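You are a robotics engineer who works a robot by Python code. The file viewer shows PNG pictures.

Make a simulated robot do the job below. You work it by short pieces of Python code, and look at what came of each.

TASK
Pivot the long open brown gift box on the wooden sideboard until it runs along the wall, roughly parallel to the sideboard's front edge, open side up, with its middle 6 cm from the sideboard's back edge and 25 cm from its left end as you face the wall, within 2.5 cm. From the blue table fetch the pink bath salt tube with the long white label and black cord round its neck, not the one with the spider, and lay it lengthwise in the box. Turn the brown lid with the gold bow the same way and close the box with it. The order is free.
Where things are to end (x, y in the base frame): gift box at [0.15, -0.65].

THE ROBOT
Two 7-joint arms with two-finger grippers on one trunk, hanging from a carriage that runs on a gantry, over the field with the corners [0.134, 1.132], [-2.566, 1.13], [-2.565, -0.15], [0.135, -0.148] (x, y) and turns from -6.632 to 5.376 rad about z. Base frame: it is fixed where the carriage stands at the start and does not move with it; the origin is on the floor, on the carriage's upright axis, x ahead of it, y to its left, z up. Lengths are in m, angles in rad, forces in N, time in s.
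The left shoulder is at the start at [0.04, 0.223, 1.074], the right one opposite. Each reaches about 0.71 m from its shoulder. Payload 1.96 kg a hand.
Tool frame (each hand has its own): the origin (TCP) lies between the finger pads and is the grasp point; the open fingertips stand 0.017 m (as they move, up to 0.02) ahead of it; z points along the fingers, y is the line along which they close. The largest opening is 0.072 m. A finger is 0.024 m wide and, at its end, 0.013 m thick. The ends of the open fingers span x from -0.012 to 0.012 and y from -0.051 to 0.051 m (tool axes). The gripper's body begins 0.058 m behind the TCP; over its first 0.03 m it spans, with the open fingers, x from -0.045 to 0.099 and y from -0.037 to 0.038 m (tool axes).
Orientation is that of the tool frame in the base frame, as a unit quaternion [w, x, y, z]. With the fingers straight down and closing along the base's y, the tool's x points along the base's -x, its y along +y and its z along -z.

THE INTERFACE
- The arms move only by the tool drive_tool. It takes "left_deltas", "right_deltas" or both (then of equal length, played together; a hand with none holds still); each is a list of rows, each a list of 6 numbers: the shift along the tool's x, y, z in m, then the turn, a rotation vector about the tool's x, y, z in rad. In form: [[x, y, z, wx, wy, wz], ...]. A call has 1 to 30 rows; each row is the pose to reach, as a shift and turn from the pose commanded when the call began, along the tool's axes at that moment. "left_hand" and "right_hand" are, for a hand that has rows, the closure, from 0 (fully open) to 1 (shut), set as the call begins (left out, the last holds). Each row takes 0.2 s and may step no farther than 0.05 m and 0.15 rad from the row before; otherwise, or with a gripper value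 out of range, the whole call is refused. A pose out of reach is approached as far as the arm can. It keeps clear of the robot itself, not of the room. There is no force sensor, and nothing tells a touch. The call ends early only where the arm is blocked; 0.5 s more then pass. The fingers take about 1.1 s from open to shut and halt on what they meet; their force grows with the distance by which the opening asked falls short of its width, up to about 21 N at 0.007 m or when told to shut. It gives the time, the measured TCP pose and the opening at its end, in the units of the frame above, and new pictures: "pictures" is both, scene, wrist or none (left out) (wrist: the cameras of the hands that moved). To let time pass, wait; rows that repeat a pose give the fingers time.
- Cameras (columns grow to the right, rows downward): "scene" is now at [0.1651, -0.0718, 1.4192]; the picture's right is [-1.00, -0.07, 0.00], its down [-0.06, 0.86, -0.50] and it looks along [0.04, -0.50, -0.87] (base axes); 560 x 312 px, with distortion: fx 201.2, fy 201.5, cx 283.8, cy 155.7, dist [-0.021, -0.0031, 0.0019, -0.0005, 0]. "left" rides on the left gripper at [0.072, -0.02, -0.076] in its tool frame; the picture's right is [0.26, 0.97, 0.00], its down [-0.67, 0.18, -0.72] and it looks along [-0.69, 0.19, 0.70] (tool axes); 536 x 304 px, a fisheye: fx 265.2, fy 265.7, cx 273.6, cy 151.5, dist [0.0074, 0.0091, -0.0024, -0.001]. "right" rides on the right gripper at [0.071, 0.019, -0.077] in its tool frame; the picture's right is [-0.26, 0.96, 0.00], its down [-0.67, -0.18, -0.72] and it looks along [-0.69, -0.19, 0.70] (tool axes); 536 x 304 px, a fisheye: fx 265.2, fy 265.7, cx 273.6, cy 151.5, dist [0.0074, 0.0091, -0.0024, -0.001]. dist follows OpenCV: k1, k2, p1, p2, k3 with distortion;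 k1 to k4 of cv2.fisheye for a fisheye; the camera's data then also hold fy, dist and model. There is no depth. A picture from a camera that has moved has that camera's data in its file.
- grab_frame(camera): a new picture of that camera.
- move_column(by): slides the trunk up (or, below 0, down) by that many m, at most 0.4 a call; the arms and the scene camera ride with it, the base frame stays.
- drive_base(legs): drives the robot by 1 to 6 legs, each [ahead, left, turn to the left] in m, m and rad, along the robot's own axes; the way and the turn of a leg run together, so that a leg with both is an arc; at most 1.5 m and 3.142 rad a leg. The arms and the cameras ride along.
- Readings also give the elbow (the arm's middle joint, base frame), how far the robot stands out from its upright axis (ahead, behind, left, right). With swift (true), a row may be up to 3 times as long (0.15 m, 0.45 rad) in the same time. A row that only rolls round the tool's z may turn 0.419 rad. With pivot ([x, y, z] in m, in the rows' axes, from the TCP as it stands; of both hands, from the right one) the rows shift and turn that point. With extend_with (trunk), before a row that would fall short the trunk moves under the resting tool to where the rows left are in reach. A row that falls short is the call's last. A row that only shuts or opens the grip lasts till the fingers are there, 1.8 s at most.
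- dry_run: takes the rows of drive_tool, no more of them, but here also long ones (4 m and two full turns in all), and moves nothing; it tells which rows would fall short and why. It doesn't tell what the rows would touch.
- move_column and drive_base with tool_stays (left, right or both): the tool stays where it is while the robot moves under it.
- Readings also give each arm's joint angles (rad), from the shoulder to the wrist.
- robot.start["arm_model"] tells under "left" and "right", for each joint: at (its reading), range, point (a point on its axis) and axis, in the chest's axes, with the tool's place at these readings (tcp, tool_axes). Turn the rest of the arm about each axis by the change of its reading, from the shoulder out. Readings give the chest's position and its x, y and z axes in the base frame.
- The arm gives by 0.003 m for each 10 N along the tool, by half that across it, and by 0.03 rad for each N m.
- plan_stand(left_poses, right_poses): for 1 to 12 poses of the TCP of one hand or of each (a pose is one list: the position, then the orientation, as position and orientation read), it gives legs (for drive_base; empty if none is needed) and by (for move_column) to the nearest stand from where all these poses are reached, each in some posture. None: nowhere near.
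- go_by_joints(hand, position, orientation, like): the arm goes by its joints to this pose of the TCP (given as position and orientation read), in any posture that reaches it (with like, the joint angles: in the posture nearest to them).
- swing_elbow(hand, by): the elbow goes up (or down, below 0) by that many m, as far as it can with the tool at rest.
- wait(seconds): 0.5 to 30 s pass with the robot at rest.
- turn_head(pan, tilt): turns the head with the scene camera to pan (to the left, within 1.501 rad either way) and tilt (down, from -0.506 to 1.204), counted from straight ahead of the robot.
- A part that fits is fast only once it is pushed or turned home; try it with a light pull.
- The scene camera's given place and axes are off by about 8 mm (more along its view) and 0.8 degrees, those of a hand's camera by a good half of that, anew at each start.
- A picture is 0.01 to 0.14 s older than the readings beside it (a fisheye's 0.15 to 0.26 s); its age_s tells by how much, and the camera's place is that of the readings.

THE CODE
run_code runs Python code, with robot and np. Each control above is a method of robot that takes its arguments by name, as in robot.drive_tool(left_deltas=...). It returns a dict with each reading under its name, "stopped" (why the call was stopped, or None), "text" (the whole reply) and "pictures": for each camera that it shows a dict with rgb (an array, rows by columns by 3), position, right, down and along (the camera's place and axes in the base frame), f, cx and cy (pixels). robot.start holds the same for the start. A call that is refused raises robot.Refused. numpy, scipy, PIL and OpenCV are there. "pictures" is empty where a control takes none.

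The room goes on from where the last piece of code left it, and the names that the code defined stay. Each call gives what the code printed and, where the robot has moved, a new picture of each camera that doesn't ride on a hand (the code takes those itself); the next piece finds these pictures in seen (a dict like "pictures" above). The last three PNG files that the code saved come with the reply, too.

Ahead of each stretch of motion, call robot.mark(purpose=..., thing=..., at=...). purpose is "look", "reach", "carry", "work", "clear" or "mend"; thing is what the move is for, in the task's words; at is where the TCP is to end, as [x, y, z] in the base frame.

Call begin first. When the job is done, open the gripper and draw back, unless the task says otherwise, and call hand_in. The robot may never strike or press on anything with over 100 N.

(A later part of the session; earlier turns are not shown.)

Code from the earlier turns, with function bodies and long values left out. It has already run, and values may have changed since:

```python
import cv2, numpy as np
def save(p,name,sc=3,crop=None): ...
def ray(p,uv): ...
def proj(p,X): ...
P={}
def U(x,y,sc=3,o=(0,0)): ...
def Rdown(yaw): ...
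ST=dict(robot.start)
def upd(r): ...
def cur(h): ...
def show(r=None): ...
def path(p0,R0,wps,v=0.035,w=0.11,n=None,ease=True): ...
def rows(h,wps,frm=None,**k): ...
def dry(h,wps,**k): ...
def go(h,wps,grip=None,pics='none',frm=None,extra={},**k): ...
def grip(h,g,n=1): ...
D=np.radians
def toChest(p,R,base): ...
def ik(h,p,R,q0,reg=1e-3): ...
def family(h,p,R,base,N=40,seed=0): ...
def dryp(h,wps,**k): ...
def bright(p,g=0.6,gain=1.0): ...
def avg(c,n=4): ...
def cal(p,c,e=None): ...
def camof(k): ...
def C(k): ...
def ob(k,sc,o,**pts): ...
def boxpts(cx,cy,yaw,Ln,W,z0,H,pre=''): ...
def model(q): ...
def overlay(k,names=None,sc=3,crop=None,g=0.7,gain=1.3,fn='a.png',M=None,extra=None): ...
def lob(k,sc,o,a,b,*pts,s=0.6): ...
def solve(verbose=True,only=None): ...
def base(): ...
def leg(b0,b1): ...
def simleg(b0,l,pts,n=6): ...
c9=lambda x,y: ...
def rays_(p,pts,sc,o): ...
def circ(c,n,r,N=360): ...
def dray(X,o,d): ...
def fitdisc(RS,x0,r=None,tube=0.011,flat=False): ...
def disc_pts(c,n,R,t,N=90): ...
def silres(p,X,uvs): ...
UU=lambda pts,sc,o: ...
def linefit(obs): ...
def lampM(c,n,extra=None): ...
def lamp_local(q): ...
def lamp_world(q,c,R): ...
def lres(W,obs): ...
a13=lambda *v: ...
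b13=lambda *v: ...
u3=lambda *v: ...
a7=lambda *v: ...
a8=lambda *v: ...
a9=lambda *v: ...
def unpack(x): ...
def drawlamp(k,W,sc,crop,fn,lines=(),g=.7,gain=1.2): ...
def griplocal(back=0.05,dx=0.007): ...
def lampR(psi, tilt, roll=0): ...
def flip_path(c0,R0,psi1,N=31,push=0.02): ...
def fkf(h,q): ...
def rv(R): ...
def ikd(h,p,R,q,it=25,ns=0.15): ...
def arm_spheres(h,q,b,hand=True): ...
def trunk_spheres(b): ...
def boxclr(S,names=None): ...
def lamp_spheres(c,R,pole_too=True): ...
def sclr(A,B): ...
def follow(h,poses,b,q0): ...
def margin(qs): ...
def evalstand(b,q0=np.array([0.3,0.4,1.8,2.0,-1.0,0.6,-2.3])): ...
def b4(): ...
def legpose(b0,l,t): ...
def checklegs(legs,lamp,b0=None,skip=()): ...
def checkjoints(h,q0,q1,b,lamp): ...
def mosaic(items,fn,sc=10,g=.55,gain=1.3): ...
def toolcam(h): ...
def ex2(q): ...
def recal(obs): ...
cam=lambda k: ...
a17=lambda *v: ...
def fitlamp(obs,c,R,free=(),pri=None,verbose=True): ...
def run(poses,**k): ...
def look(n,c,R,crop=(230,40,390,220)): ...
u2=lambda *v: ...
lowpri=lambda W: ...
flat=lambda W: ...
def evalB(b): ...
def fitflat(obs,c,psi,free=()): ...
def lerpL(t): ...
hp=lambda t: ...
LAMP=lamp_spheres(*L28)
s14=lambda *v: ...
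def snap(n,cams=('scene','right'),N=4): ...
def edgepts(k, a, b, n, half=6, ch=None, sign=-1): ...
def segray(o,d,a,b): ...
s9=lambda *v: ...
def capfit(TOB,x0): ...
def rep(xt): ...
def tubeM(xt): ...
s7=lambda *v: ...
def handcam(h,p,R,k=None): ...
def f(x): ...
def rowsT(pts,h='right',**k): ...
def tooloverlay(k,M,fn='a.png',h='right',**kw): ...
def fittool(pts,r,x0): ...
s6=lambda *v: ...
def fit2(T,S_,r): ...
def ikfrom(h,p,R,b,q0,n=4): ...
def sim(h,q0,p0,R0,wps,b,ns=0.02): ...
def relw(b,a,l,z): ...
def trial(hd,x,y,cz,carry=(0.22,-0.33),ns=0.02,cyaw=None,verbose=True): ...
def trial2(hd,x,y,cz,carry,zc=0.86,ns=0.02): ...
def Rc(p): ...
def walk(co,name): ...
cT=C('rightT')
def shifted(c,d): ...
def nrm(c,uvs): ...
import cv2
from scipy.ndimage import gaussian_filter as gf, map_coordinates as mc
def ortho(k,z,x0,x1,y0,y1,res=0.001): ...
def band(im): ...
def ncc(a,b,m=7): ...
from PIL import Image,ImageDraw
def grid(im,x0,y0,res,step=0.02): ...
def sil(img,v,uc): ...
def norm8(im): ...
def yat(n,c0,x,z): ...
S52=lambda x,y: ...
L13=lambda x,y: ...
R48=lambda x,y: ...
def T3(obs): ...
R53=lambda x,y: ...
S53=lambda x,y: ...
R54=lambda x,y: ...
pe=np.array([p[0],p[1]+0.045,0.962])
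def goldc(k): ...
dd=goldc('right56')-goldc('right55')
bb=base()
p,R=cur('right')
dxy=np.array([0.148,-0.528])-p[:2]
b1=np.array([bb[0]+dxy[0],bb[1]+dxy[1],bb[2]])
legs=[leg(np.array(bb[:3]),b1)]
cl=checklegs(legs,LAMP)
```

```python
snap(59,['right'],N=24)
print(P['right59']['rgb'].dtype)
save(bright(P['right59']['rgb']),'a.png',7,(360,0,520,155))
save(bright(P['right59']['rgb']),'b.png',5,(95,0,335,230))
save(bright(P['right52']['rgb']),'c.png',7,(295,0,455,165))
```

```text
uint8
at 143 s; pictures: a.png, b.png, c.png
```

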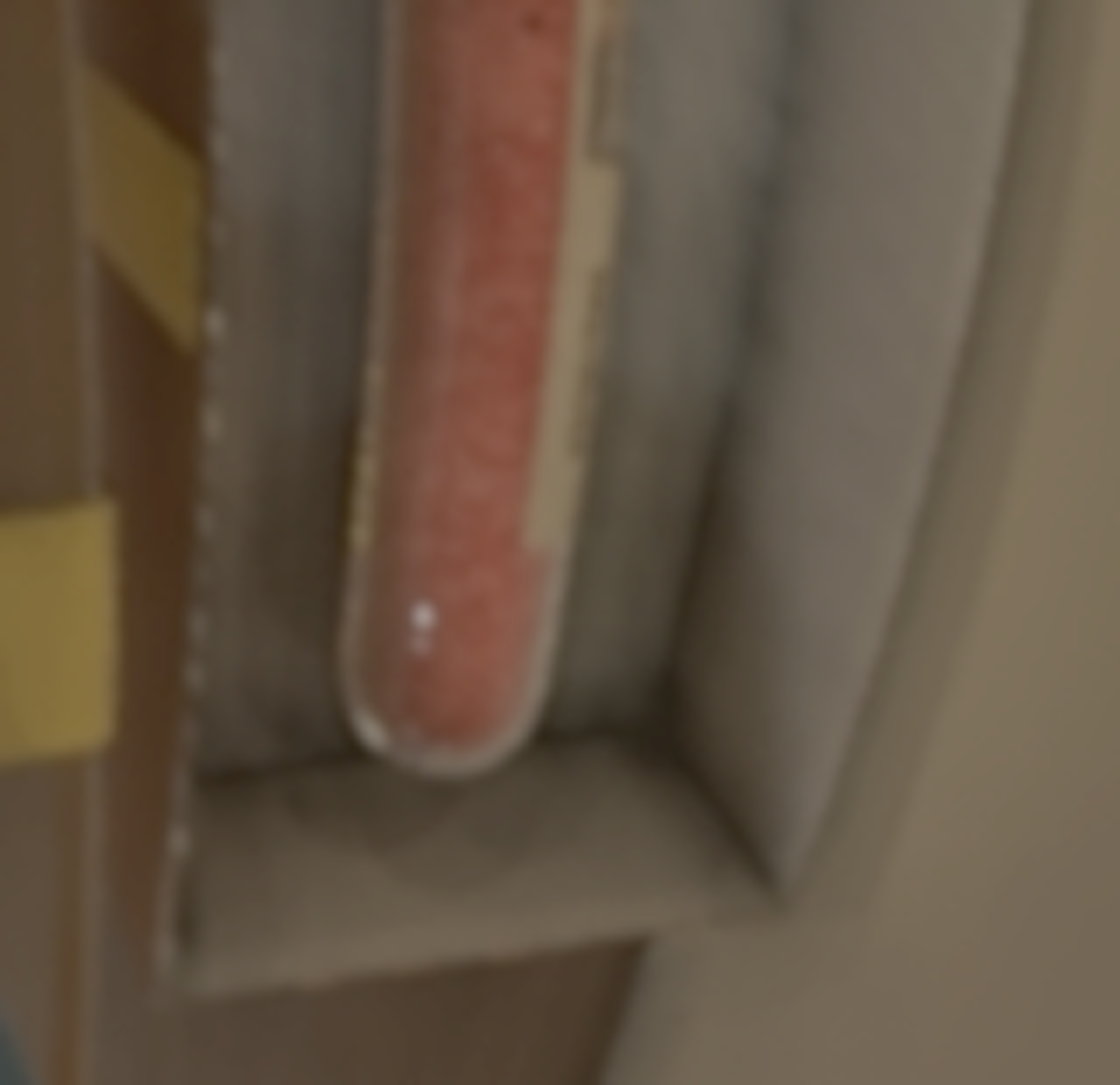

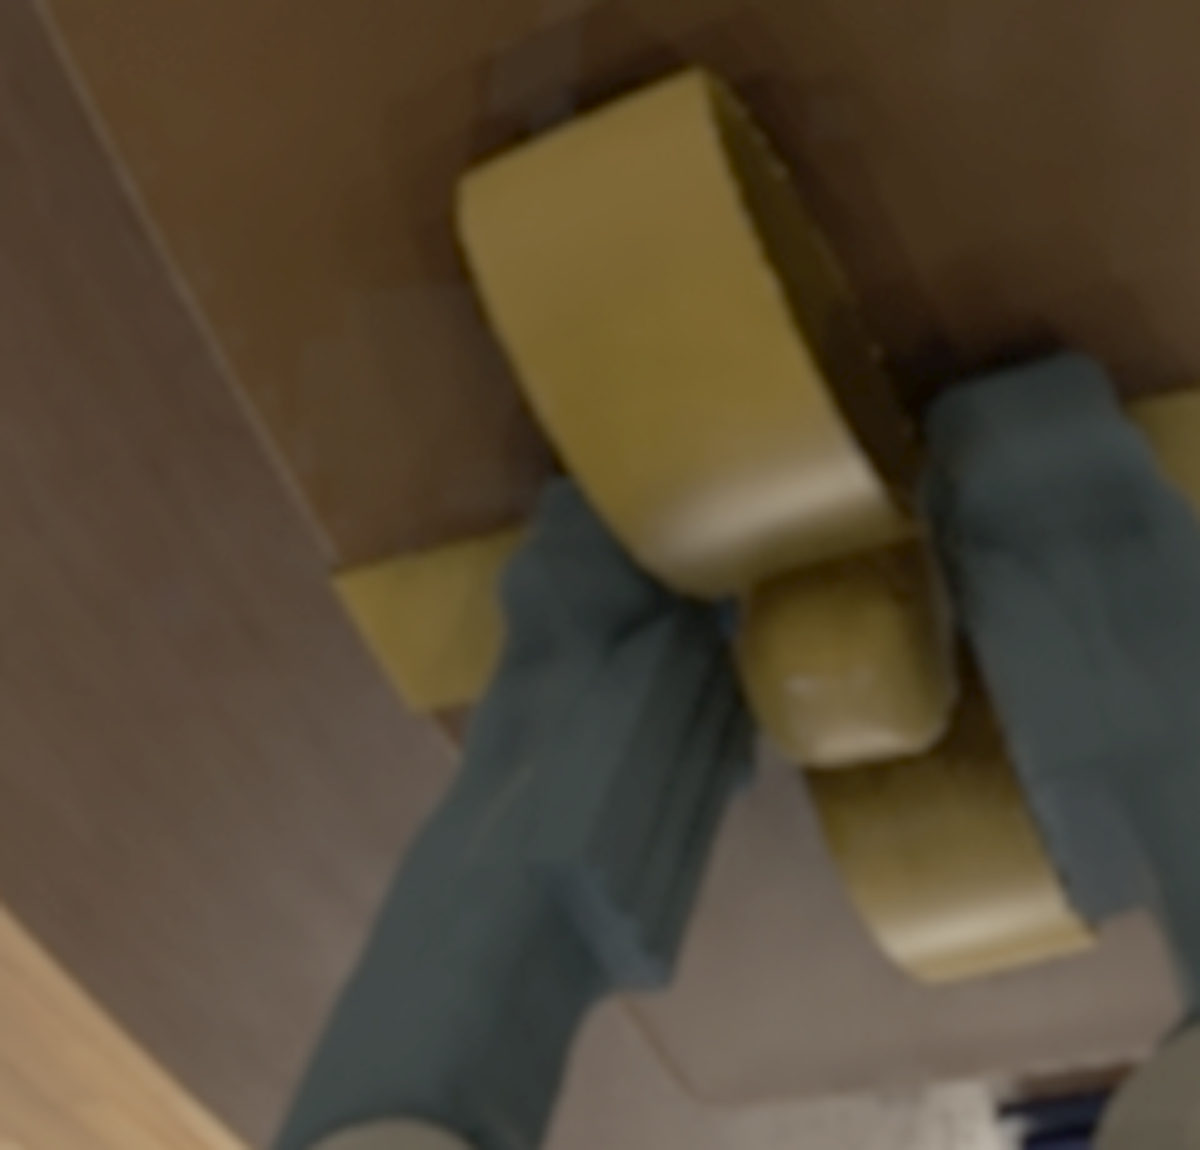

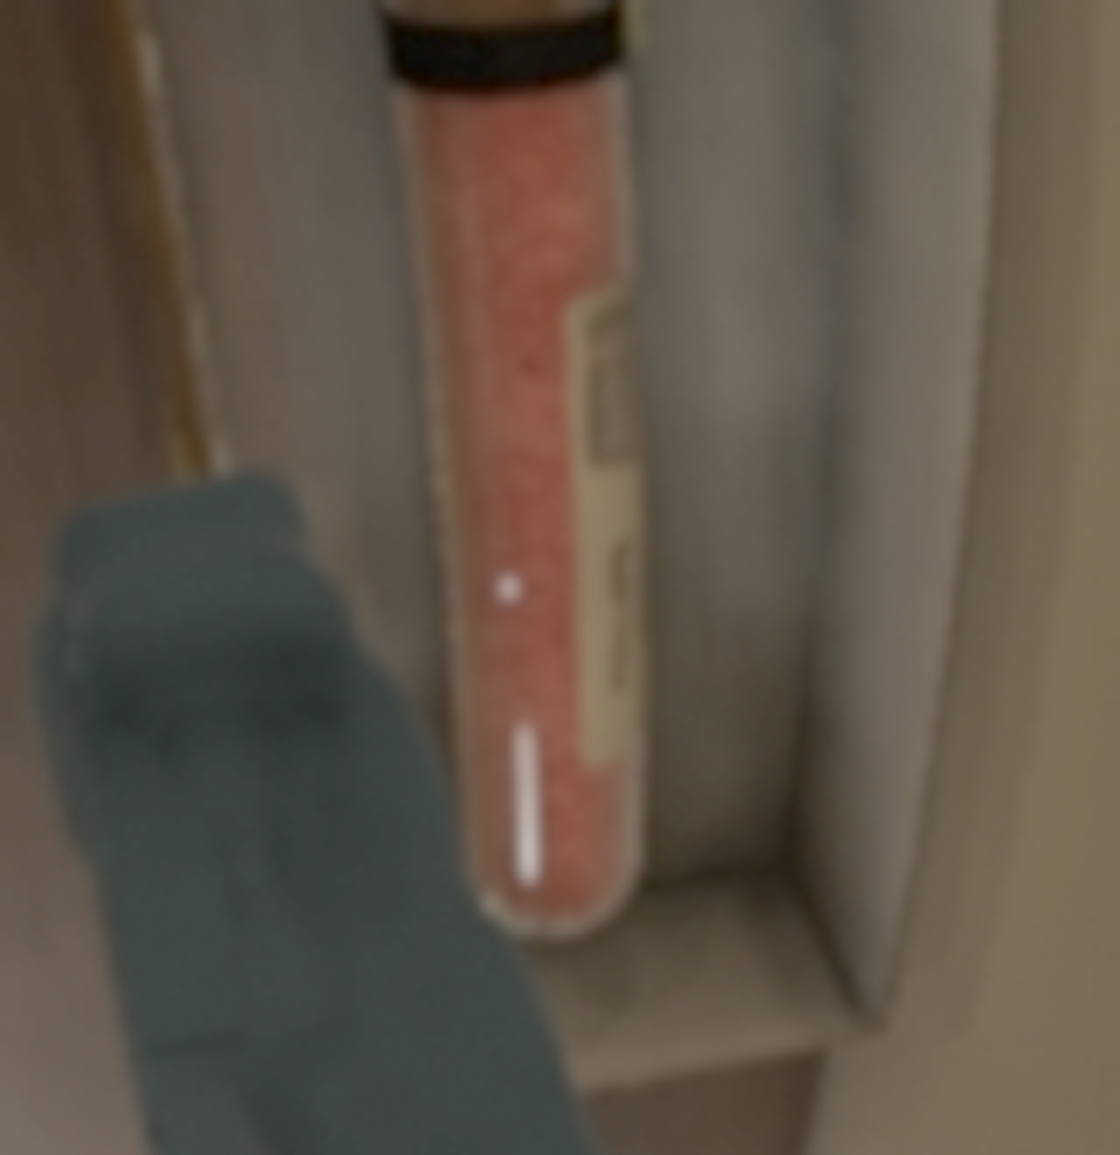

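```python
def chan(k,kind):
    im=np.asarray(P[k]['rgb'],float)
    if kind=='b': return im[...,2]
    if kind=='n': return im[...,2]-0.62*im[...,0]      # neutral vs brown
    if kind=='y': return im[...,1]-0.9*im[...,2]-0.25*im[...,0]   # gold
    if kind=='g': return im[...,1]
    return im.mean(-1)
def edge(k,poly,kind,sign,half=3.0,step=6,al=3):
    g=chan(k,kind); poly=np.array(poly,float)
    t=np.r_[0,np.cumsum(np.linalg.norm(np.diff(poly,axis=0),axis=1))]
    dg=min(2,len(poly)-1); fu=np.polyfit(t,poly[:,0],dg); fv=np.polyfit(t,poly[:,1],dg)
    out=[]
    for tt in np.linspace(0,t[-1],max(2,int(t[-1]/step)+1)):
        c0=np.array([np.polyval(fu,tt),np.polyval(fv,tt)]); d=np.array([np.polyval(np.polyder(fu),tt),np.polyval(np.polyder(fv),tt)]); d/=np.linalg.norm(d)
        n=np.array([d[1],-d[0]])   # for a line running down the picture n points right
        ss=np.arange(-half-3,half+3.01,0.1); aa=np.arange(-al,al+0.01,0.5)
        pts_=c0+ss[:,None,None]*n+aa[None,:,None]*d
        prof=mc(g,[pts_[...,1],pts_[...,0]],order=3,mode='nearest').mean(1)
        gr=gf(np.gradient(prof,ss),6)*sign
        m=np.abs(ss)<=half; i=np.argmax(np.where(m,gr,-1e9))
        if abs(ss[i])>half-0.15 or gr[i]<0.8: continue
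        out.append(c0+ss[i]*n)
    return np.array(out)
def u2x(l): return [U(*a,2) for a in l]
def ux(l,sc,o): return [U(*a,sc,o) for a in l]
E={}
# box: F front rim, B back rim, X end rim, ribbon
E['right59','F']=edge('right59',ux([(208,30),(203,500),(165,930)],7,(360,0)),'n',+1)
E['right59','B']=edge('right59',ux([(1027,30),(950,400),(805,840)],7,(360,0)),'n',-1)
E['right59','X']=edge('right59',ux([(215,993),(620,940)],7,(360,0)),'n',+1)
E['right59','Rp']=edge('right59',ux([(110,85),(180,143)],7,(360,0)),'y',-1,step=4,al=2)
E['right59','Rm']=edge('right59',ux([(115,262),(175,330)],7,(360,0)),'y',+1,step=4,al=2)
E['right52','F']=edge('right52',ux([(138,30),(172,240),(208,440)],7,(295,0)),'n',+1)
E['right52','B']=edge('right52',ux([(998,30),(975,500),(893,970)],7,(295,0)),'n',-1)
E['right52','X']=edge('right52',ux([(605,1090),(790,1058)],7,(295,0)),'n',+1)
E['right48','F']=edge('right48',ux([(195,30),(217,350),(226,690)],8,(350,0)),'n',+1)
E['right48','B']=edge('right48',ux([(1005,30),(982,300),(940,570)],8,(350,0)),'n',-1)
E['right48','X']=edge('right48',ux([(290,727),(770,653)],8,(350,0)),'n',+1)
E['right49','F']=edge('right49',u2x([(305,8),(350,103),(392,188)]),'n',+1)
E['right49','B']=edge('right49',u2x([(716,8),(727,130),(733,270)]),'b',-1)
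E['right50','F']=edge('right50',u2x([(105,8),(160,128),(240,262),(318,374)]),'n',+1)
E['right50','B']=edge('right50',u2x([(771,8),(780,130),(780,260),(774,360)]),'b',-1)
def showE(keys,fn,sc=3):
    tiles=[]
    for k in keys:
        I=Image.fromarray(np.asarray(bright(P[k]['rgb']),np.uint8)).resize((536*sc,304*sc),Image.BICUBIC); d_=ImageDraw.Draw(I)
        for (kk,nm3),pp in E.items():
            if kk==k:
                for a in pp:
                    x_,y_=(a[0]+0.5)*sc-0.5,(a[1]+0.5)*sc-0.5; d_.ellipse([x_-1.2,y_-1.2,x_+1.2,y_+1.2],fill=(0,255,255))
        tiles.append(np.array(I))
    return tiles
print({k:len(v) for k,v in E.items()}, U(0,0,2))
t_=showE(['right59','right52','right48','right49','right50'],'a.png')
Image.fromarray(np.concatenate([t_[0][:480,1080:1560],t_[1][:480,900:1380],t_[2][:480,1050:1500]],1)).save('a.png')
Image.fromarray(np.concatenate([t_[3][:600,100:1250],t_[4][:600,100:1250]],0)).save('b.png')
```

```text
{('right59', 'F'): 22, ('right59', 'B'): 21, ('right59', 'X'): 10, ('right59', 'Rp'): 4, ('right59', 'Rm'): 4, ('right52', 'F'): 10, ('right52', 'B'): 23, ('right52', 'X'): 5, ('right48', 'F'): 14, ('right48', 'B'): 12, ('right48', 'X'): 11, ('right49', 'F'): 17, ('right49', 'B'): 22, ('right50', 'F'): 33, ('right50', 'B'): 30} [-0.25 -0.25]
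at 143 s; pictures: a.png, b.png
```

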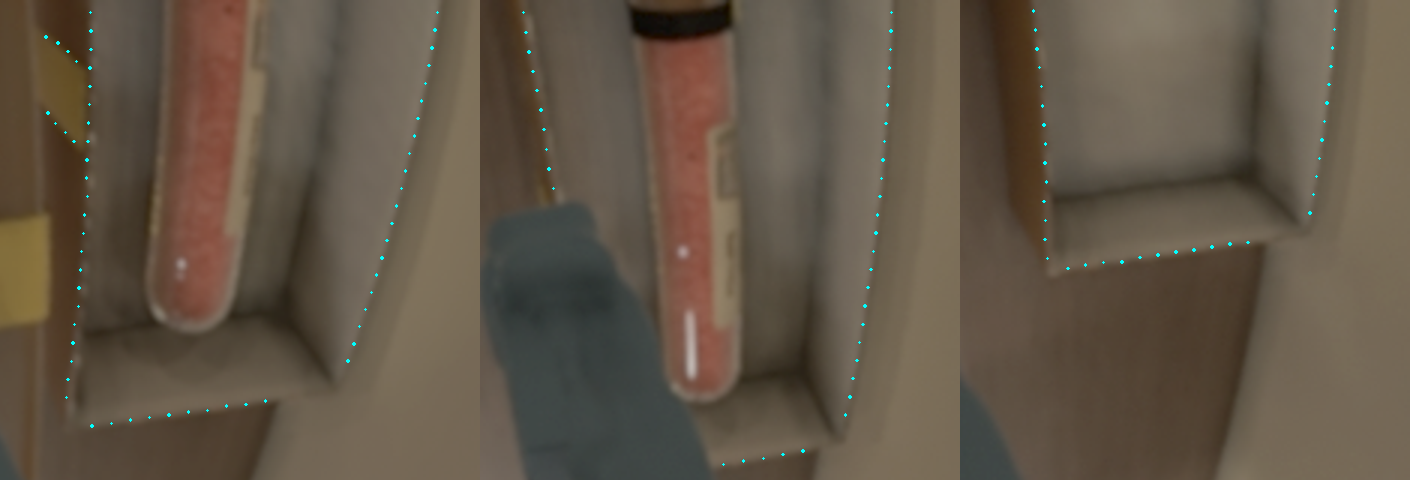

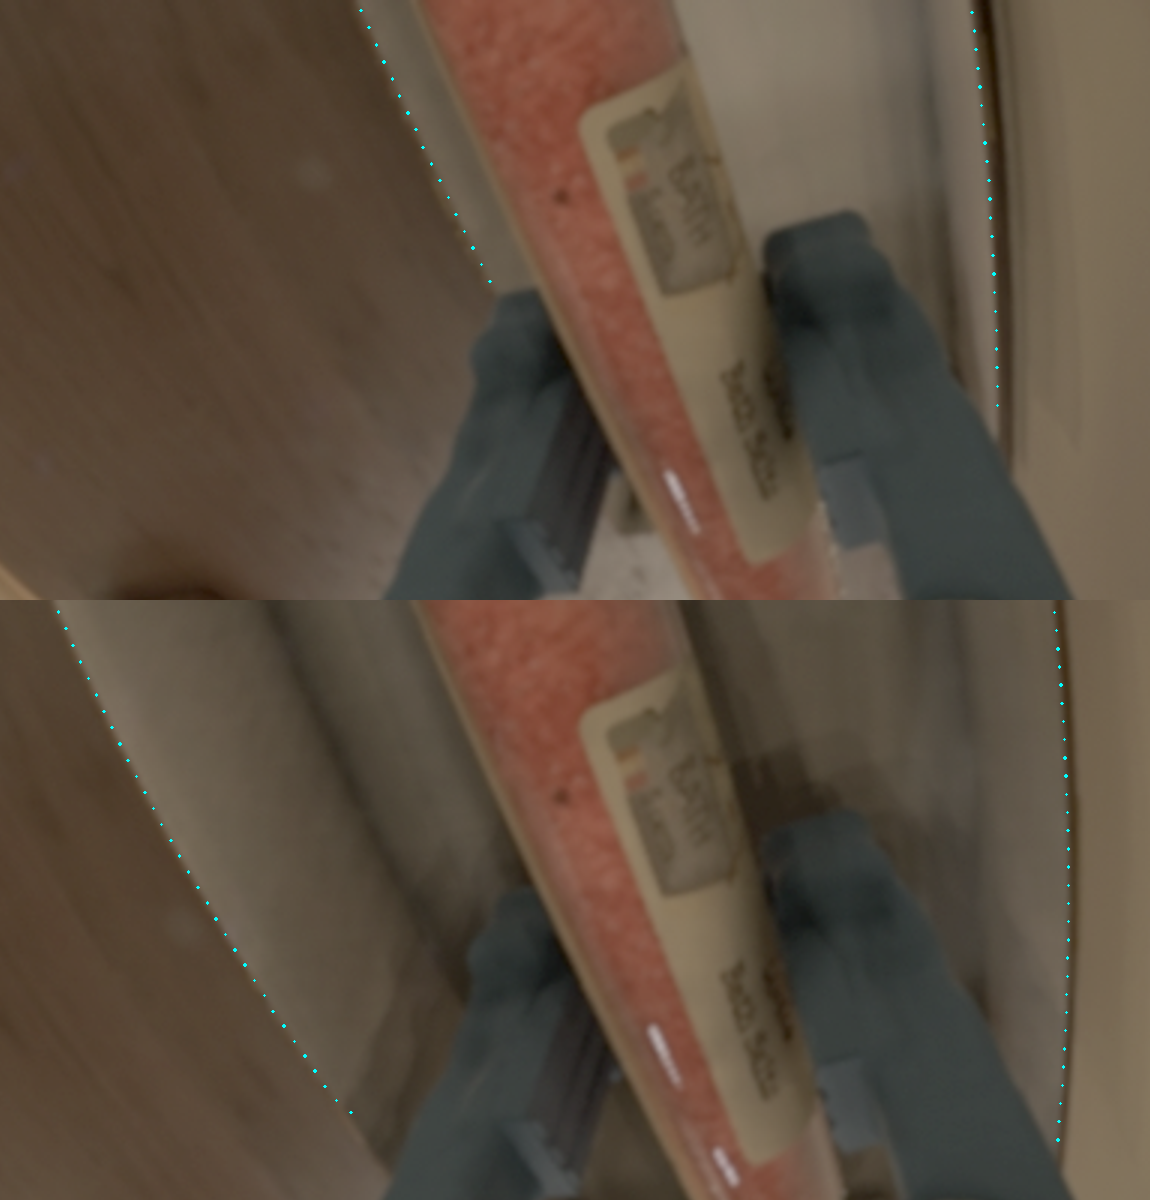

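```python
for k in ['right55','right56','right57','right59']:
    E[k,'lRp']=np.r_[edge(k,u2x([(338,226),(388,213)]),'y',-1,step=4,al=2),edge(k,u2x([(655,158),(742,146)]),'y',-1,step=5,al=2)]
    E[k,'lRm']=np.r_[edge(k,u2x([(363,283),(376,281)]),'y',+1,step=3,al=1.5),edge(k,u2x([(694,225),(742,216)]),'y',+1,step=5,al=2)]
    E[k,'lEf']=edge(k,u2x([(329,240),(349,274)]),'y',+1,step=4,al=2)
    E[k,'lEb']=edge(k,u2x([(753,156),(752,205)]),'y',-1,step=4,al=2)
k='right54'
E[k,'lRp']=np.r_[edge(k,u2x([(338,215),(352,212)]),'y',-1,step=3,al=1.5),edge(k,u2x([(705,147),(744,142)]),'y',-1,step=5,al=2),edge(k,u2x([(572,167),(606,161)]),'y',-1,step=5,al=2)]
E[k,'lRm']=np.r_[edge(k,u2x([(733,212),(744,210)]),'y',+1,step=3,al=1.5),edge(k,u2x([(596,232),(612,230)]),'y',+1,step=4,al=1.5)]
E[k,'lEf']=edge(k,u2x([(331,226),(340,243)]),'y',+1,step=4,al=1.5)
E[k,'lEb']=edge(k,u2x([(753,150),(752,200)]),'y',-1,step=4,al=2)
k='right53'; f6=lambda l: ux(l,6,(175,0))
E[k,'lRp']=np.r_[edge(k,f6([(345,548),(510,500)]),'y',-1,step=5,al=2),edge(k,f6([(930,380),(1000,363)]),'y',-1,step=4,al=2)]
E[k,'lRm']=np.r_[edge(k,f6([(395,655),(595,598)]),'y',+1,step=5,al=2),edge(k,f6([(1012,486),(1028,482)]),'y',+1,step=3,al=1)]
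E[k,'lEf']=edge(k,f6([(328,582),(356,640)]),'y',+1,step=4,al=2)
E[k,'lEb']=edge(k,f6([(1029,382),(1043,452)]),'y',-1,step=4,al=2)
E[k,'lF']=np.r_[edge(k,f6([(72,70),(190,310),(295,515)]),'b',-1),edge(k,f6([(400,700),(480,850),(545,970)]),'b',-1)]
E[k,'lX']=edge(k,f6([(610,1002),(800,956)]),'b',-1)
E['right54','lF']=edge('right54',u2x([(228,8),(272,105),(322,200)]),'b',-1)
E['right54','lX']=edge('right54',u2x([(485,432),(560,426),(635,416)]),'b',-1)
E['right55','lF']=edge('right55',u2x([(217,8),(265,110),(318,210)]),'b',-1)
E['right55','lX']=edge('right55',u2x([(485,441),(560,434),(630,425)]),'b',-1)
E['right56','lF']=edge('right56',u2x([(213,8),(262,110),(318,213)]),'b',-1)
E['right56','lX']=edge('right56',u2x([(485,443),(560,436),(630,426)]),'b',-1)
E['right57','lF']=edge('right57',u2x([(209,8),(260,110),(318,213)]),'n',-1)
E['right59','lF']=edge('right59',u2x([(207,8),(260,110),(318,213)]),'n',-1)
E['right59','lX']=edge('right59',u2x([(490,442),(530,438),(578,432)]),'b',-1)
E['right59','SB']=edge('right59',u2x([(901,280),(862,385),(822,472)]),'b',+1)
E['right48','SB']=edge('right48',u2x([(903,175),(880,290),(850,400),(820,475)]),'b',+1)
E['right52','SB']=edge('right52',u2x([(825,312),(814,360),(802,410)]),'b',+1)
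print({k:len(v) for k,v in E.items()})
t_=showE(['right53','right54','right57','right59'],'a.png',2)
Image.fromarray(np.concatenate([np.concatenate([t_[0][:480,190:940],t_[1][:480,190:940]],1),np.concatenate([t_[2][:480,190:940],t_[3][:480,190:940]],1)],0)).save('a.png')
```

```text
{('right59', 'F'): 22, ('right59', 'B'): 21, ('right59', 'X'): 10, ('right59', 'Rp'): 4, ('right59', 'Rm'): 4, ('right52', 'F'): 10, ('right52', 'B'): 23, ('right52', 'X'): 5, ('right48', 'F'): 14, ('right48', 'B'): 12, ('right48', 'X'): 11, ('right49', 'F'): 17, ('right49', 'B'): 22, ('right50', 'F'): 33, ('right50', 'B'): 30, ('right55', 'lRp'): 16, ('right55', 'lRm'): 8, ('right55', 'lEf'): 5, ('right55', 'lEb'): 7, ('right56', 'lRp'): 16, ('right56', 'lRm'): 8, ('right56', 'lEf'): 5, ('right56', 'lEb'): 7, ('right57', 'lRp'): 16, ('right57', 'lRm'): 8, ('right57', 'lEf'): 5, ('right57', 'lEb'): 7, ('right59', 'lRp'): 16, ('right59', 'lRm'): 8, ('right59', 'lEf'): 5, ('right59', 'lEb'): 7, ('right54', 'lRp'): 11, ('right54', 'lRm'): 5, ('right54', 'lEf'): 3, ('right54', 'lEb'): 7, ('right53', 'lRp'): 10, ('right53', 'lRm'): 9, ('right53', 'lEf'): 3, ('right53', 'lEb'): 3, ('right53', 'lF'): 23, ('right53', 'lX'): 6, ('right54', 'lF'): 18, ('right54', 'lX'): 13, ('right55', 'lF'): 19, ('right55', 'lX'): 13, ('right56', 'lF'): 20, ('right56', 'lX'): 13, ('right57', 'lF'): 20, ('right59', 'lF'): 20, ('right59', 'lX'): 7, ('right59', 'SB'): 18, ('right48', 'SB'): 27, ('right52', 'SB'): 9}
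at 143 s; pictures: a.png
```

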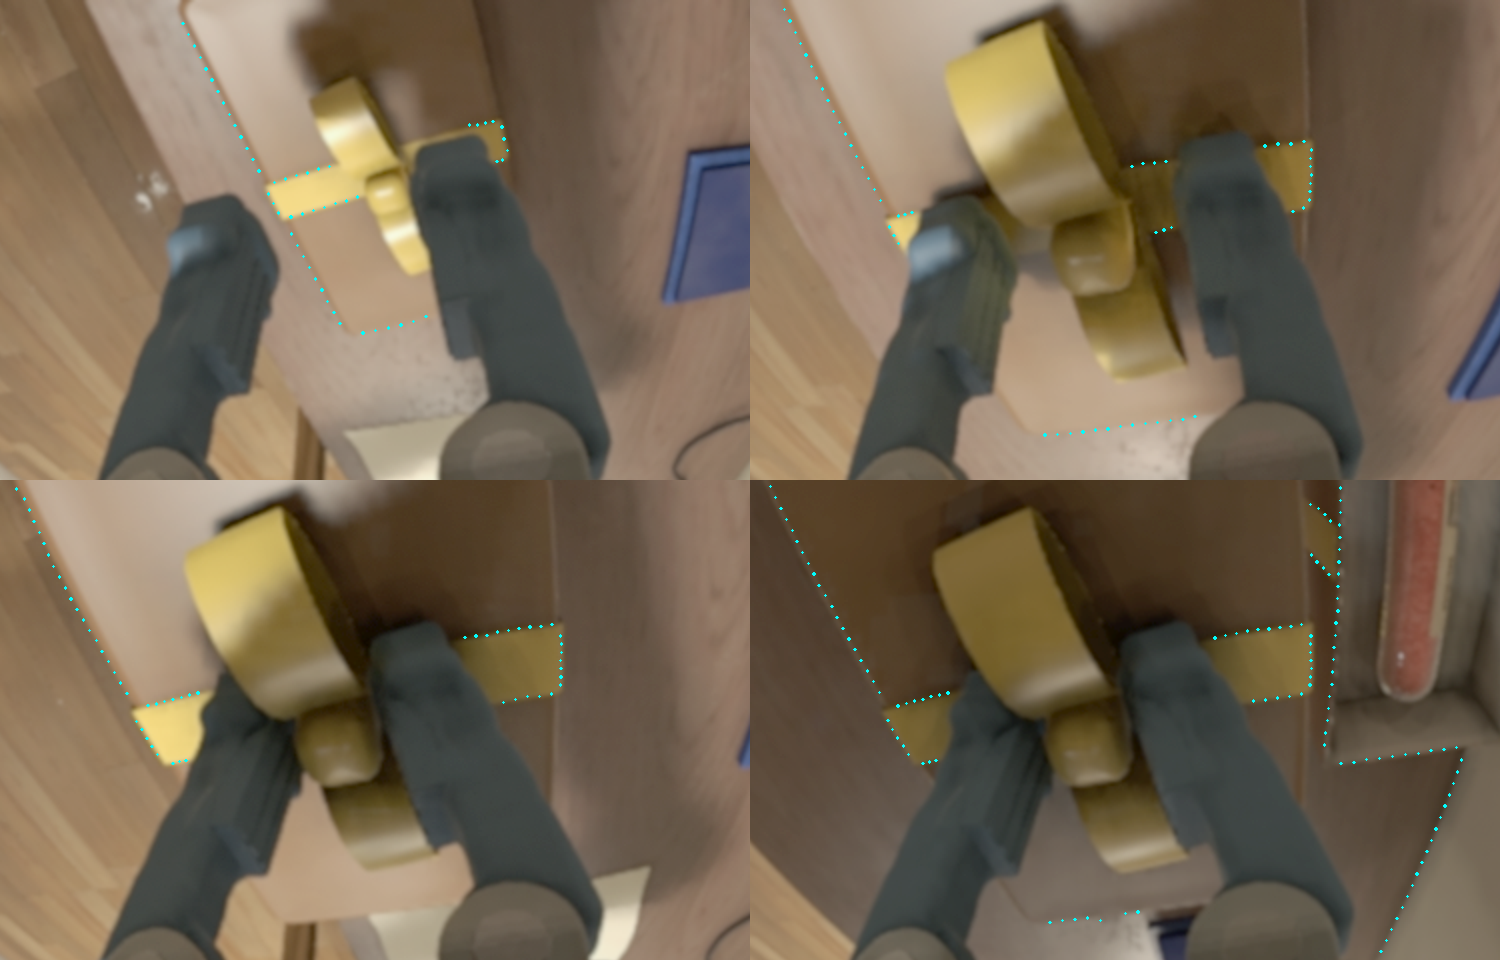

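```python
from scipy.spatial.transform import Rotation as Rot_
from matplotlib.path import Path as MP
```

```text
Traceback (most recent call last):
  File "code134", line 2, in <module>
    from matplotlib.path import Path as MP
ModuleNotFoundError: No module named 'matplotlib'
at 143 s; pictures: none, as the robot has not moved
```

```python
def bp(im,s1=1.5,s2=9):
    g=np.log(im.mean(-1)+2); return gf(g,s1)-gf(g,s2)
ks=['right48','right49','right50','right52','right59','right57']
ims=[]
for k in ks:
    o_=ortho(k,0.847,-0.12,0.26,-0.72,-0.26,0.0008)
    ims.append(np.clip(128+bp(o_,0.8,7)*1400,0,255)*(o_.mean(-1)>1))
Image.fromarray(np.concatenate([np.concatenate(ims[:3],1),np.concatenate(ims[3:],1)],0).astype(np.uint8)).save('a.png')
```

```text
at 143 s; pictures: a.png
```

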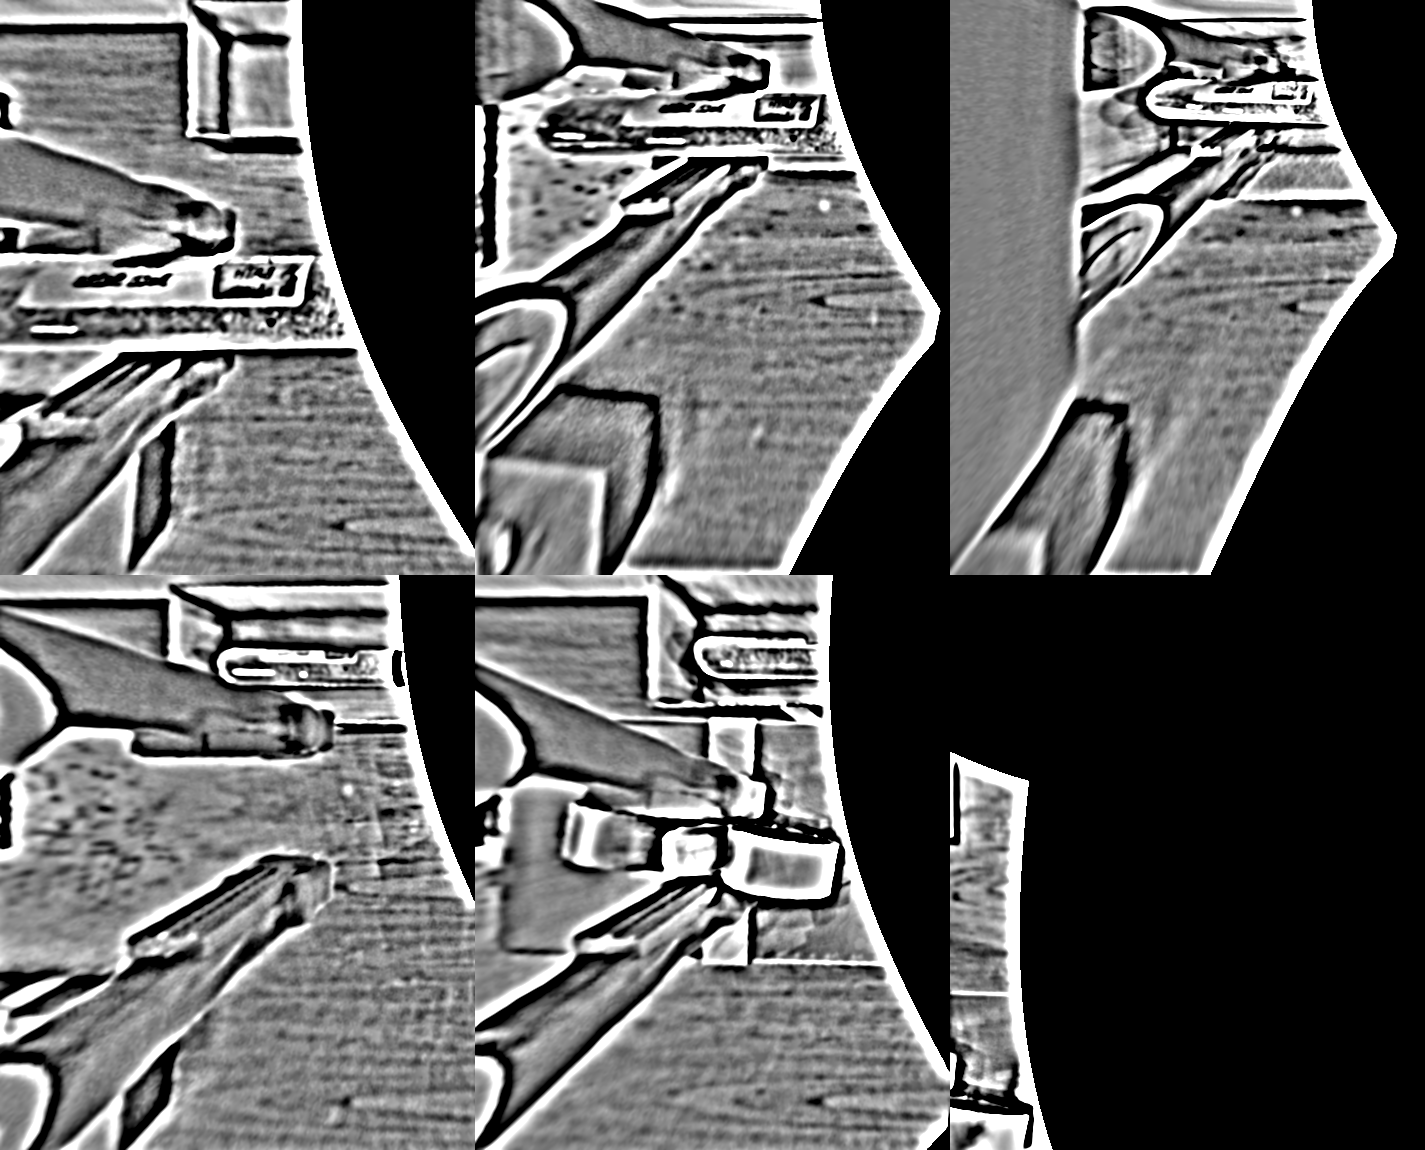

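```python
from scipy.spatial.transform import Rotation as Rot_
from scipy.optimize import least_squares
MASK={}
def setmask(k,polys):
    I=Image.new('L',(536,304),0); d_=ImageDraw.Draw(I)
    for pl in polys: d_.polygon([(a/2,b/2) for a,b in pl],fill=255)
    MASK[k]=np.array(I)>0
setmask('right48',[[(60,3),(335,3),(405,185),(365,250),(335,280),(255,310),(240,300),(85,90),(75,40)],[(540,3),(700,3),(735,195),(890,185),(850,370),(815,440),(808,340),(755,335),(655,135),(580,135)],[(735,195),(890,185),(850,370),(815,440),(808,340),(755,335)]])
setmask('right49',[[(45,3),(292,3),(385,200),(330,360),(290,410),(200,370),(120,390),(10,290),(3,60)],[(430,405),(470,370),(510,370),(545,440),(600,452),(615,465),(440,478),(415,440)]])
setmask('right50',[[(40,3),(92,3),(230,268),(312,385),(280,460),(235,500),(150,465),(80,480),(5,410),(3,60)]])
setmask('right52',[[(45,3),(600,3),(615,130),(592,180),(630,370),(665,370),(665,400),(620,430),(555,440),(565,515),(490,515),(485,470),(440,410),(478,270),(420,185),(360,200),(315,365),(255,385),(55,165),(5,100)]])
setmask('right59',[[(50,3),(197,3),(315,235),(362,300),(295,450),(200,360),(30,140),(10,100),(25,40)],[(770,295),(890,280),(850,390),(815,465),(800,420),(760,350)]])
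def orthom(k,c,z,x0,y0,n,res):
    xs=x0+np.arange(n)*res; ys=y0+np.arange(n)*res
    XX,YY=np.meshgrid(xs,ys); uv=proj(c,np.c_[XX.ravel(),YY.ravel(),np.full(XX.size,z)])
    ok=mc(MASK[k].astype(float),[uv[:,1],uv[:,0]],order=0,cval=0).reshape(n,n)>0.5
    g=mc(np.log(np.asarray(P[k]['rgb'],float).mean(-1)+2),[uv[:,1],uv[:,0]],order=1).reshape(n,n)
    w=ok.astype(float)
    lo=gf(g*w,8)/(gf(w,8)+1e-6); hi=gf(g*w,1.3)/(gf(w,1.3)+1e-6)
    return (hi-lo)*w,ok
def matches(ka,kb,ca=None,cb=None,z=0.847,x0=-0.14,y0=-0.71,n=640,res=0.0007,hs=22,sr=9,thr=0.55):
    ca=ca or C(ka); cb=cb or C(kb)
    A,ma=orthom(ka,ca,z,x0,y0,n,res); B,mb=orthom(kb,cb,z,x0,y0,n,res)
    out=[]
    for i in range(hs+sr,n-hs-sr,hs):
        for j in range(hs+sr,n-hs-sr,hs):
            sl=np.s_[i-hs:i+hs+1,j-hs:j+hs+1]
            if ma[sl].mean()<0.95 or mb[sl].mean()<0.95: continue
            r_=cv2.matchTemplate(B[i-hs-sr:i+hs+sr+1,j-hs-sr:j+hs+sr+1].astype(np.float32),A[sl].astype(np.float32),cv2.TM_CCOEFF_NORMED)
            a,b=np.unravel_index(np.argmax(r_),r_.shape)
            if r_[a,b]<thr or min(a,b)<1 or max(a,b)>2*sr-1: continue
            gx=(r_[a,b+1]-r_[a,b-1])/2; gy=(r_[a+1,b]-r_[a-1,b])/2
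            Hh=-np.array([[r_[a,b+1]+r_[a,b-1]-2*r_[a,b],(r_[a+1,b+1]+r_[a-1,b-1]-r_[a+1,b-1]-r_[a-1,b+1])/4],[0,r_[a+1,b]+r_[a-1,b]-2*r_[a,b]]]); Hh[1,0]=Hh[0,1]
            if np.linalg.eigvalsh(Hh)[0]<=1e-4: continue
            d=np.linalg.solve(Hh,[gx,gy])+[b-sr,a-sr]
            Xa=np.array([x0+j*res,y0+i*res,z]); Xb=Xa+np.r_[d*res,0]
            cov=np.linalg.inv(Hh)*(1-r_[a,b])/25*res**2+np.eye(2)*0.00015**2
            out.append((ka,kb,np.ravel(proj(ca,Xa)),np.ravel(proj(cb,Xb)),np.linalg.cholesky(np.linalg.inv(cov)).T,Xa,d*res,r_[a,b]))
    return out
MT=[]
kk_=['right48','right49','right50','right52','right59']
for i,ka in enumerate(kk_):
    for kb in kk_[i+1:]:
        m_=matches(ka,kb); MT+=m_
        if m_: print(ka,kb,len(m_),np.median([a[6] for a in m_],0).round(4),np.std([a[6] for a in m_],0).round(4),np.mean([a[7] for a in m_]).round(2))
```

```text
right48 right50 9 [ 0.0029 -0.0043] [0.0011 0.0003] 0.62
right48 right52 67 [0.0035 0.0012] [0.0008 0.0002] 0.79
right48 right59 74 [0.0024 0.0004] [0.0011 0.0009] 0.82
right49 right50 61 [-0.0026  0.0051] [0.0008 0.0006] 0.85
right49 right52 3 [-0.0056 -0.0028] [0.0004 0.0005] 0.59
right50 right52 29 [0.0015 0.0041] [0.0011 0.0008] 0.69
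right50 right59 3 [-0.0025  0.0049] [0.0006 0.0004] 0.57
right52 right59 64 [-0.001  -0.0007] [0.0009 0.0002] 0.81
at 143 s; pictures: none, as the robot has not moved
```

```python
RcT=Rc(cT); pcT=np.array(cT['position'])
def camray(k,uv):
    c=C(k); return (Rc(c).T@np.array([np.ravel(ray(c,a)) for a in np.atleast_2d(uv)]).T).T
def tcp0(k):
    c=C(k); R1=Rc(c)@RcT.T; p1=np.array(c['position'])-R1@pcT
    p2,R2=P[k]['tcp']
    Rm=R1@Rot_.from_rotvec(Rot_.from_matrix(R1.T@R2).as_rotvec()/2).as_matrix()
    return (p1+p2)/2,Rm
def unit(a): return a/np.linalg.norm(a,axis=-1,keepdims=True)
def Rz_(a): return Rot_.from_rotvec([0,0,a]).as_matrix()
class BA:
    def __init__(s,keys,E,MT,inhand,sp=0.001,sr=0.004,scal=(0.002,0.003),sf=0.003):
        s.keys=keys; s.inhand=inhand; s.T0={k:tcp0(k) for k in keys}
        s.E={kn:unit(camray(kn[0],v)) for kn,v in E.items() if kn[0] in keys and len(v)}
        s.M={}
        for m in MT:
            if m[0] in keys and m[1] in keys: s.M.setdefault((m[0],m[1]),[]).append(m)
        s.M={kk:(unit(camray(kk[0],[m[2] for m in v])),unit(camray(kk[1],[m[3] for m in v])),np.array([m[4] for m in v])) for kk,v in s.M.items()}
        pr={'cal':(np.zeros(6),[scal[0]]*3+[scal[1]]*3),'f':([0,0],[sf,sf]),'zs':([0.847],[0.003]),
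            'box':([0.150,-0.646,0.0,0.888],[0.02,0.02,0.05,0.01]),'bd':([0.0445,0.0895,0.009,0.0012,0.041],[0.003,0.003,0.002,0.0005,0.002]),'sb':([-0.703,0.0],[0.01,0.005]),
            'lid':([-0.08,-0.352,D(4.7),0.875],[0.02,0.02,0.05,0.01]),'lid55':([0,0,0],[0.001,0.001,0.01]),'ld':([0.05,0.009,0.047,0.092],[0.003,0.002,0.003,0.004])}
        for k in keys: pr[k]=(np.zeros(6),[sp]*3+[sr]*3)
        for k in set(inhand.values()): pr['h'+k]=([0,0,0.023,0,0,0.06],[0.01,0.01,0.01,0.02,0.02,0.05])
        s.ix={}; x=[]; sg=[]
        for k,(m,sd) in pr.items(): s.ix[k]=slice(len(x),len(x)+len(m)); x+=list(m); sg+=list(sd)
        s.x0=np.array(x,float); s.sg=np.array(sg,float); s.x=s.x0.copy()
    def tcp(s,k,x=None):
        x=s.x if x is None else x; d=x[s.ix[k]]; p,R=s.T0[k]
        return p+d[:3],Rot_.from_rotvec(d[3:]).as_matrix()@R
    def cam(s,k,x=None):
        x=s.x if x is None else x; p,R=s.tcp(k,x); c=x[s.ix['cal']]
        return p+R@(pcT+c[:3]),R@Rot_.from_rotvec(c[3:]).as_matrix()@RcT
    def fix(s,r,x):
        f=x[s.ix['f']]; th=np.arccos(r[:,2]); th2=th*(1+f[0]+f[1]*th**2); k=np.sin(th2)/np.maximum(np.sin(th),1e-9)
        return np.c_[r[:,0]*k,r[:,1]*k,np.cos(th2)]
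    def lidpose(s,k,x=None):
        x=s.x if x is None else x
        if k in s.inhand:
            h=x[s.ix['h'+s.inhand[k]]]; p,R=s.tcp(k,x)
            return p+R@h[:3],R@Rot_.from_rotvec(h[3:]).as_matrix()@np.diag([1,-1,-1])
        l=x[s.ix['lid']].copy()
        if k=='right55': l[:3]+=x[s.ix['lid55']]
        return np.array([l[0],l[1],l[3]]),Rz_(l[2])
    def line(s,k,n,x):
        ex,ey,ez=np.eye(3)
        if n=='SB': v=x[s.ix['sb']]; return np.array([0,v[0],x[s.ix['zs']][0]]),Rz_(v[1])@ex
        if n[0]=='l':
            o,R=s.lidpose(k,x); a,b,c,d=x[s.ix['ld']]
            q,dv={'lRp':([b,0,0],ey),'lRm':([-b,0,0],ey),'lEf':([0,a,0],ex),'lEb':([0,-a,0],ex),'lF':([0,c,-0.0012],ex),'lX':([-d,0,-0.001],ey)}[n]
            return o+R@q,R@dv
        b=x[s.ix['box']]; hw,hl,rw,ro,hh=x[s.ix['bd']]; o=np.array([b[0],b[1],b[3]]); R=Rz_(b[2])
        q,dv={'F':([0,hw,0],ex),'B':([0,-hw,0],ex),'X':([-hl,0,0],ey),'Rp':([rw,hw+ro,0],ez),'Rm':([-rw,hw+ro,0],ez)}[n]
        return o+R@q,R@dv
    def res(s,x,det=False):
        out={'prior':(x-s.x0)/s.sg}; cams={k:s.cam(k,x) for k in s.keys}
        for (k,n),r in s.E.items():
            p,R=cams[k]; o,dv=s.line(k,n,x); nn=unit(np.cross(o-p,dv))
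            e=(s.fix(r,x)@R.T)@nn*265
            out[k,n]=e if det else e/np.sqrt(0.25**2+0.3**2*len(e))
        zs=x[s.ix['zs']][0]
        for (ka,kb),(ra,rb,Wt) in s.M.items():
            Xs=[]
            for k,r in ((ka,ra),(kb,rb)):
                p,R=cams[k]; d=s.fix(r,x)@R.T; Xs.append((p+d*((zs-p[2])/d[:,2])[:,None])[:,:2])
            e=np.einsum('nij,nj->ni',Wt,Xs[0]-Xs[1]).ravel()
            e=np.sign(e)*np.sqrt(2*(np.sqrt(1+e**2)-1))
            out[ka,kb]=e if det else e/2
        out['bh']=np.array([(x[s.ix['box']][3]-zs-x[s.ix['bd']][4])/0.0001])
        if det: return out
        return np.concatenate(list(out.values()))
    def solve(s):
        r=least_squares(lambda z:s.res(s.x0+z*s.sg),(s.x-s.x0)/s.sg,method='lm'); s.x=s.x0+r.x*s.sg
        s.cov=np.linalg.inv(r.jac.T@r.jac)*np.outer(s.sg,s.sg); print('cost',r.cost)
    def report(s,resid=True):
        sd=np.sqrt(np.diag(s.cov))
        for k,sl in s.ix.items(): print(k,np.round(s.x[sl]*1000,1),'+-',np.round(sd[sl]*1000,1))
        if resid: print({k:(round(float(v.mean()),2),round(float(v.std()),2)) for k,v in s.res(s.x,True).items()})
    def fsd(s,f):
        f0=f(s.x); J=np.array([(f(s.x+np.eye(len(s.x))[i]*s.sg[i]*1e-3)-f0)/(s.sg[i]*1e-3) for i in range(len(s.x))]).T
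        return f0,np.sqrt(np.diag(J@s.cov@J.T))
keys=['right48','right49','right50','right52','right53','right54','right55','right59']
ba=BA(keys,E,MT,{'right59':'a'}); ba.solve(); ba.report()
```

```text
cost 113.01142284113128
cal [ 0.  -0.4 -1.2 -0.4  2.7 -1.7] +- [1.9 1.9 1.6 2.1 2.3 2.6]
f [-0.2 -0.1] +- [2.6 1.8]
zs [844.3] +- [1.8]
box [ 151.1 -645.7   -3.7  886.1] +- [2.2 2.  3.7 1.7]
bd [44.9 90.6  9.6  1.2 41.8] +- [0.3 0.9 0.3 0.5 0.4]
sb [-704.4   -1.2] +- [2.2 3.9]
lid [ -79.3 -352.2   83.3  875.8] +- [2.3 2.  4.8 2.3]
lid55 [ 0.2 -0.6  1.7] +- [0.8 0.8 5.5]
ld [50.1  9.3 49.2 93.9] +- [0.6 0.1 0.6 1.3]
right48 [ 1.9 -0.5  0.6 -0.4 -1.   2. ] +- [0.6 0.6 0.6 2.2 2.3 2.1]
right49 [-0.3  1.6  2.7  1.9  1.5 -1. ] +- [0.6 0.6 0.6 2.2 2.7 2.4]
right50 [ 0.  -0.3 -0.9  1.4 -0.4  1.6] +- [0.6 0.6 0.7 2.3 2.2 2.2]
right52 [-1.1 -1.3 -0.9 -1.   0.1  0.7] +- [0.6 0.5 0.5 1.9 2.2 2. ]
right53 [ 0.4 -0.3 -0.5 -1.9  2.3  0.5] +- [0.8 0.7 0.9 3.6 3.3 3.4]
right54 [-0.2 -0.2  0.6 -0.6 -2.8  0. ] +- [0.7 0.7 0.7 3.6 2.9 3.4]
right55 [-0.2  0.6 -0.2 -0.8 -4.  -0.3] +- [0.8 0.8 0.7 3.6 2.8 3.8]
right59 [-0.5  0.5 -1.2  1.5 -0.8 -0.1] +- [0.5 0.6 0.5 1.9 2.  2. ]
ha [-0.4 -0.1 22.9  7.1 -5.6 38.8] +- [2.1 1.9 2.  9.4 4.2 6.6]
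{'prior': (-0.0, 0.6), ('right59', 'F'): (0.03, 0.49), ('right59', 'B'): (0.12, 0.06), ('right59', 'X'): (0.02, 0.14), ('right59', 'Rp'): (-0.01, 0.47), ('right59', 'Rm'): (0.01, 0.32), ('right52', 'F'): (-0.15, 0.2), ('right52', 'B'): (-0.04, 0.11), ('right52', 'X'): (0.05, 0.12), ('right48', 'F'): (-0.09, 0.43), ('right48', 'B'): (0.1, 0.08), ('right48', 'X'): (-0.07, 0.2), ('right49', 'F'): (0.14, 0.19), ('right49', 'B'): (-0.09, 0.17), ('right50', 'F'): (-0.01, 0.47), ('right50', 'B'): (0.02, 0.08), ('right55', 'lRp'): (-0.05, 0.2), ('right55', 'lRm'): (0.19, 0.2), ('right55', 'lEf'): (0.05, 0.08), ('right55', 'lEb'): (-0.02, 0.19), ('right59', 'lRp'): (0.11, 0.27), ('right59', 'lRm'): (-0.16, 0.18), ('right59', 'lEf'): (-0.16, 0.17), ('right59', 'lEb'): (-0.01, 0.26), ('right54', 'lRp'): (-0.02, 0.33), ('right54', 'lRm'): (0.13, 0.5), ('right54', 'lEf'): (0.12, 0.05), ('right54', 'lEb'): (-0.08, 0.23), ('right53', 'lRp'): (-0.03, 0.34), ('right53', 'lRm'): (-0.26, 0.16), ('right53', 'lEf'): (0.02, 0.05), ('right53', 'lEb'): (0.22, 0.22), ('right53', 'lF'): (-0.27, 0.25), ('right53', 'lX'): (0.4, 0.48), ('right54', 'lF'): (-0.02, 0.08), ('right54', 'lX'): (-0.17, 0.32), ('right55', 'lF'): (0.01, 0.1), ('right55', 'lX'): (-0.23, 0.37), ('right59', 'lF'): (0.15, 0.25), ('right59', 'lX'): (0.04, 0.7), ('right59', 'SB'): (-0.19, 0.1), ('right48', 'SB'): (-0.07, 0.08), ('right52', 'SB'): (0.25, 0.08), ('right48', 'right50'): (0.23, 0.83), ('right48', 'right52'): (-0.01, 0.79), ('right48', 'right59'): (-0.09, 0.73), ('right49', 'right50'): (-0.01, 0.82), ('right49', 'right52'): (5.76, 1.94), ('right50', 'right52'): (-0.16, 0.83), ('right50', 'right59'): (0.74, 0.53), ('right52', 'right59'): (-0.06, 0.84), 'bh': (0.02, 0.0)}
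at 143 s; pictures: none, as the robot has not moved
```

```python
MT=[m for m in MT if (m[0],m[1])!=('right49','right52')]
ba=BA(keys,E,MT,{'right59':'a'},sp=0.0013,sr=0.003); ba.solve(); ba.report(False)
def relbox(k):
    def f(x):
        o,Rl=ba.lidpose(k,x); b=x[ba.ix['box']]; Rb=Rz_(b[2])
        return np.r_[Rb.T@(o-np.array([b[0],b[1],b[3]])),Rot_.from_matrix(Rb.T@Rl).as_rotvec()]
    return f
print(ba.fsd(relbox('right59')))
def delta(k,h):
    # tool-frame move from picture k's pose that puts the lid's top h above the rim, centred and level
    def f(x):
        p,R=ba.tcp(k,x); o,Rl=ba.lidpose(k,x); b=x[ba.ix['box']]; Rb=Rz_(b[2])
        Rn=Rb@Rl.T@R; pn=np.array([b[0],b[1],b[3]+h])-Rn@(R.T@(o-p))
        return np.r_[R.T@(pn-p),Rot_.from_matrix(R.T@Rn).as_rotvec()]
    return f
for h in [0.04,0.002]:
    v,sd=ba.fsd(delta('right59',h)); print(h,(v*1000).round(1),(sd*1000).round(1))
print(ba.tcp('right59')[0])
```

```text
cost 81.3108232012005
cal [ 0.1 -0.2 -1.1 -0.5  2.4 -1.2] +- [1.9 1.9 1.7 2.1 2.2 2.6]
f [0.  0.3] +- [2.6 1.8]
zs [844.6] +- [1.9]
box [ 151.3 -645.8   -4.5  886.3] +- [2.2 2.  3.7 1.7]
bd [44.9 90.5  9.6  1.2 41.7] +- [0.4 0.9 0.3 0.5 0.4]
sb [-704.4   -1.1] +- [2.3 3.9]
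lid [ -79.  -352.3   82.8  876. ] +- [2.4 2.1 4.4 2.5]
lid55 [ 0.1 -0.4  1.7] +- [0.9 0.9 4.9]
ld [50.   9.3 49.1 93.8] +- [0.7 0.2 0.7 1.4]
right48 [ 2.1 -0.6  0.5 -0.4 -0.4  1.7] +- [0.7 0.7 0.7 1.8 1.9 1.7]
right49 [-0.4  1.8  2.9  1.3  1.2 -1.6] +- [0.7 0.7 0.7 1.9 2.3 2.1]
right50 [-0.1 -0.2 -0.6  0.6 -0.4  1.2] +- [0.7 0.8 0.8 1.9 1.8 1.9]
right52 [-1.2 -1.3 -1.  -1.   0.2  0.3] +- [0.7 0.6 0.7 1.6 1.8 1.7]
right53 [ 0.4 -0.5 -0.6 -1.   2.   0.3] +- [0.9 0.9 1.1 2.8 2.7 2.7]
right54 [-0.1 -0.2  0.7 -0.3 -1.9  0. ] +- [0.9 0.8 0.9 2.8 2.4 2.7]
right55 [-0.2  0.7 -0.1 -0.5 -2.9 -0.2] +- [1.  1.  0.9 2.8 2.4 2.9]
right59 [-0.4  0.4 -1.3  1.4 -0.4 -0.4] +- [0.7 0.7 0.6 1.5 1.7 1.6]
ha [-0.2  0.1 22.7  7.  -4.9 39.4] +- [2.2 2.  2.1 9.3 4.  6.6]
(array([-0.0041,  0.1202,  0.0516,  0.0093,  0.0072,  0.0306]), array([0.0013, 0.0008, 0.0018, 0.0095, 0.0042, 0.0068]))
0.04 [ -4.4 120.   11.3  -9.7   6.6  30.6] [1.4 0.9 1.8 9.3 4.5 6.7]
0.002 [ -4.3 120.1  49.3  -9.7   6.6  30.6] [1.4 0.9 1.8 9.3 4.5 6.7]
[ 0.1479 -0.5255  0.9607]
at 143 s; pictures: none, as the robot has not moved
```

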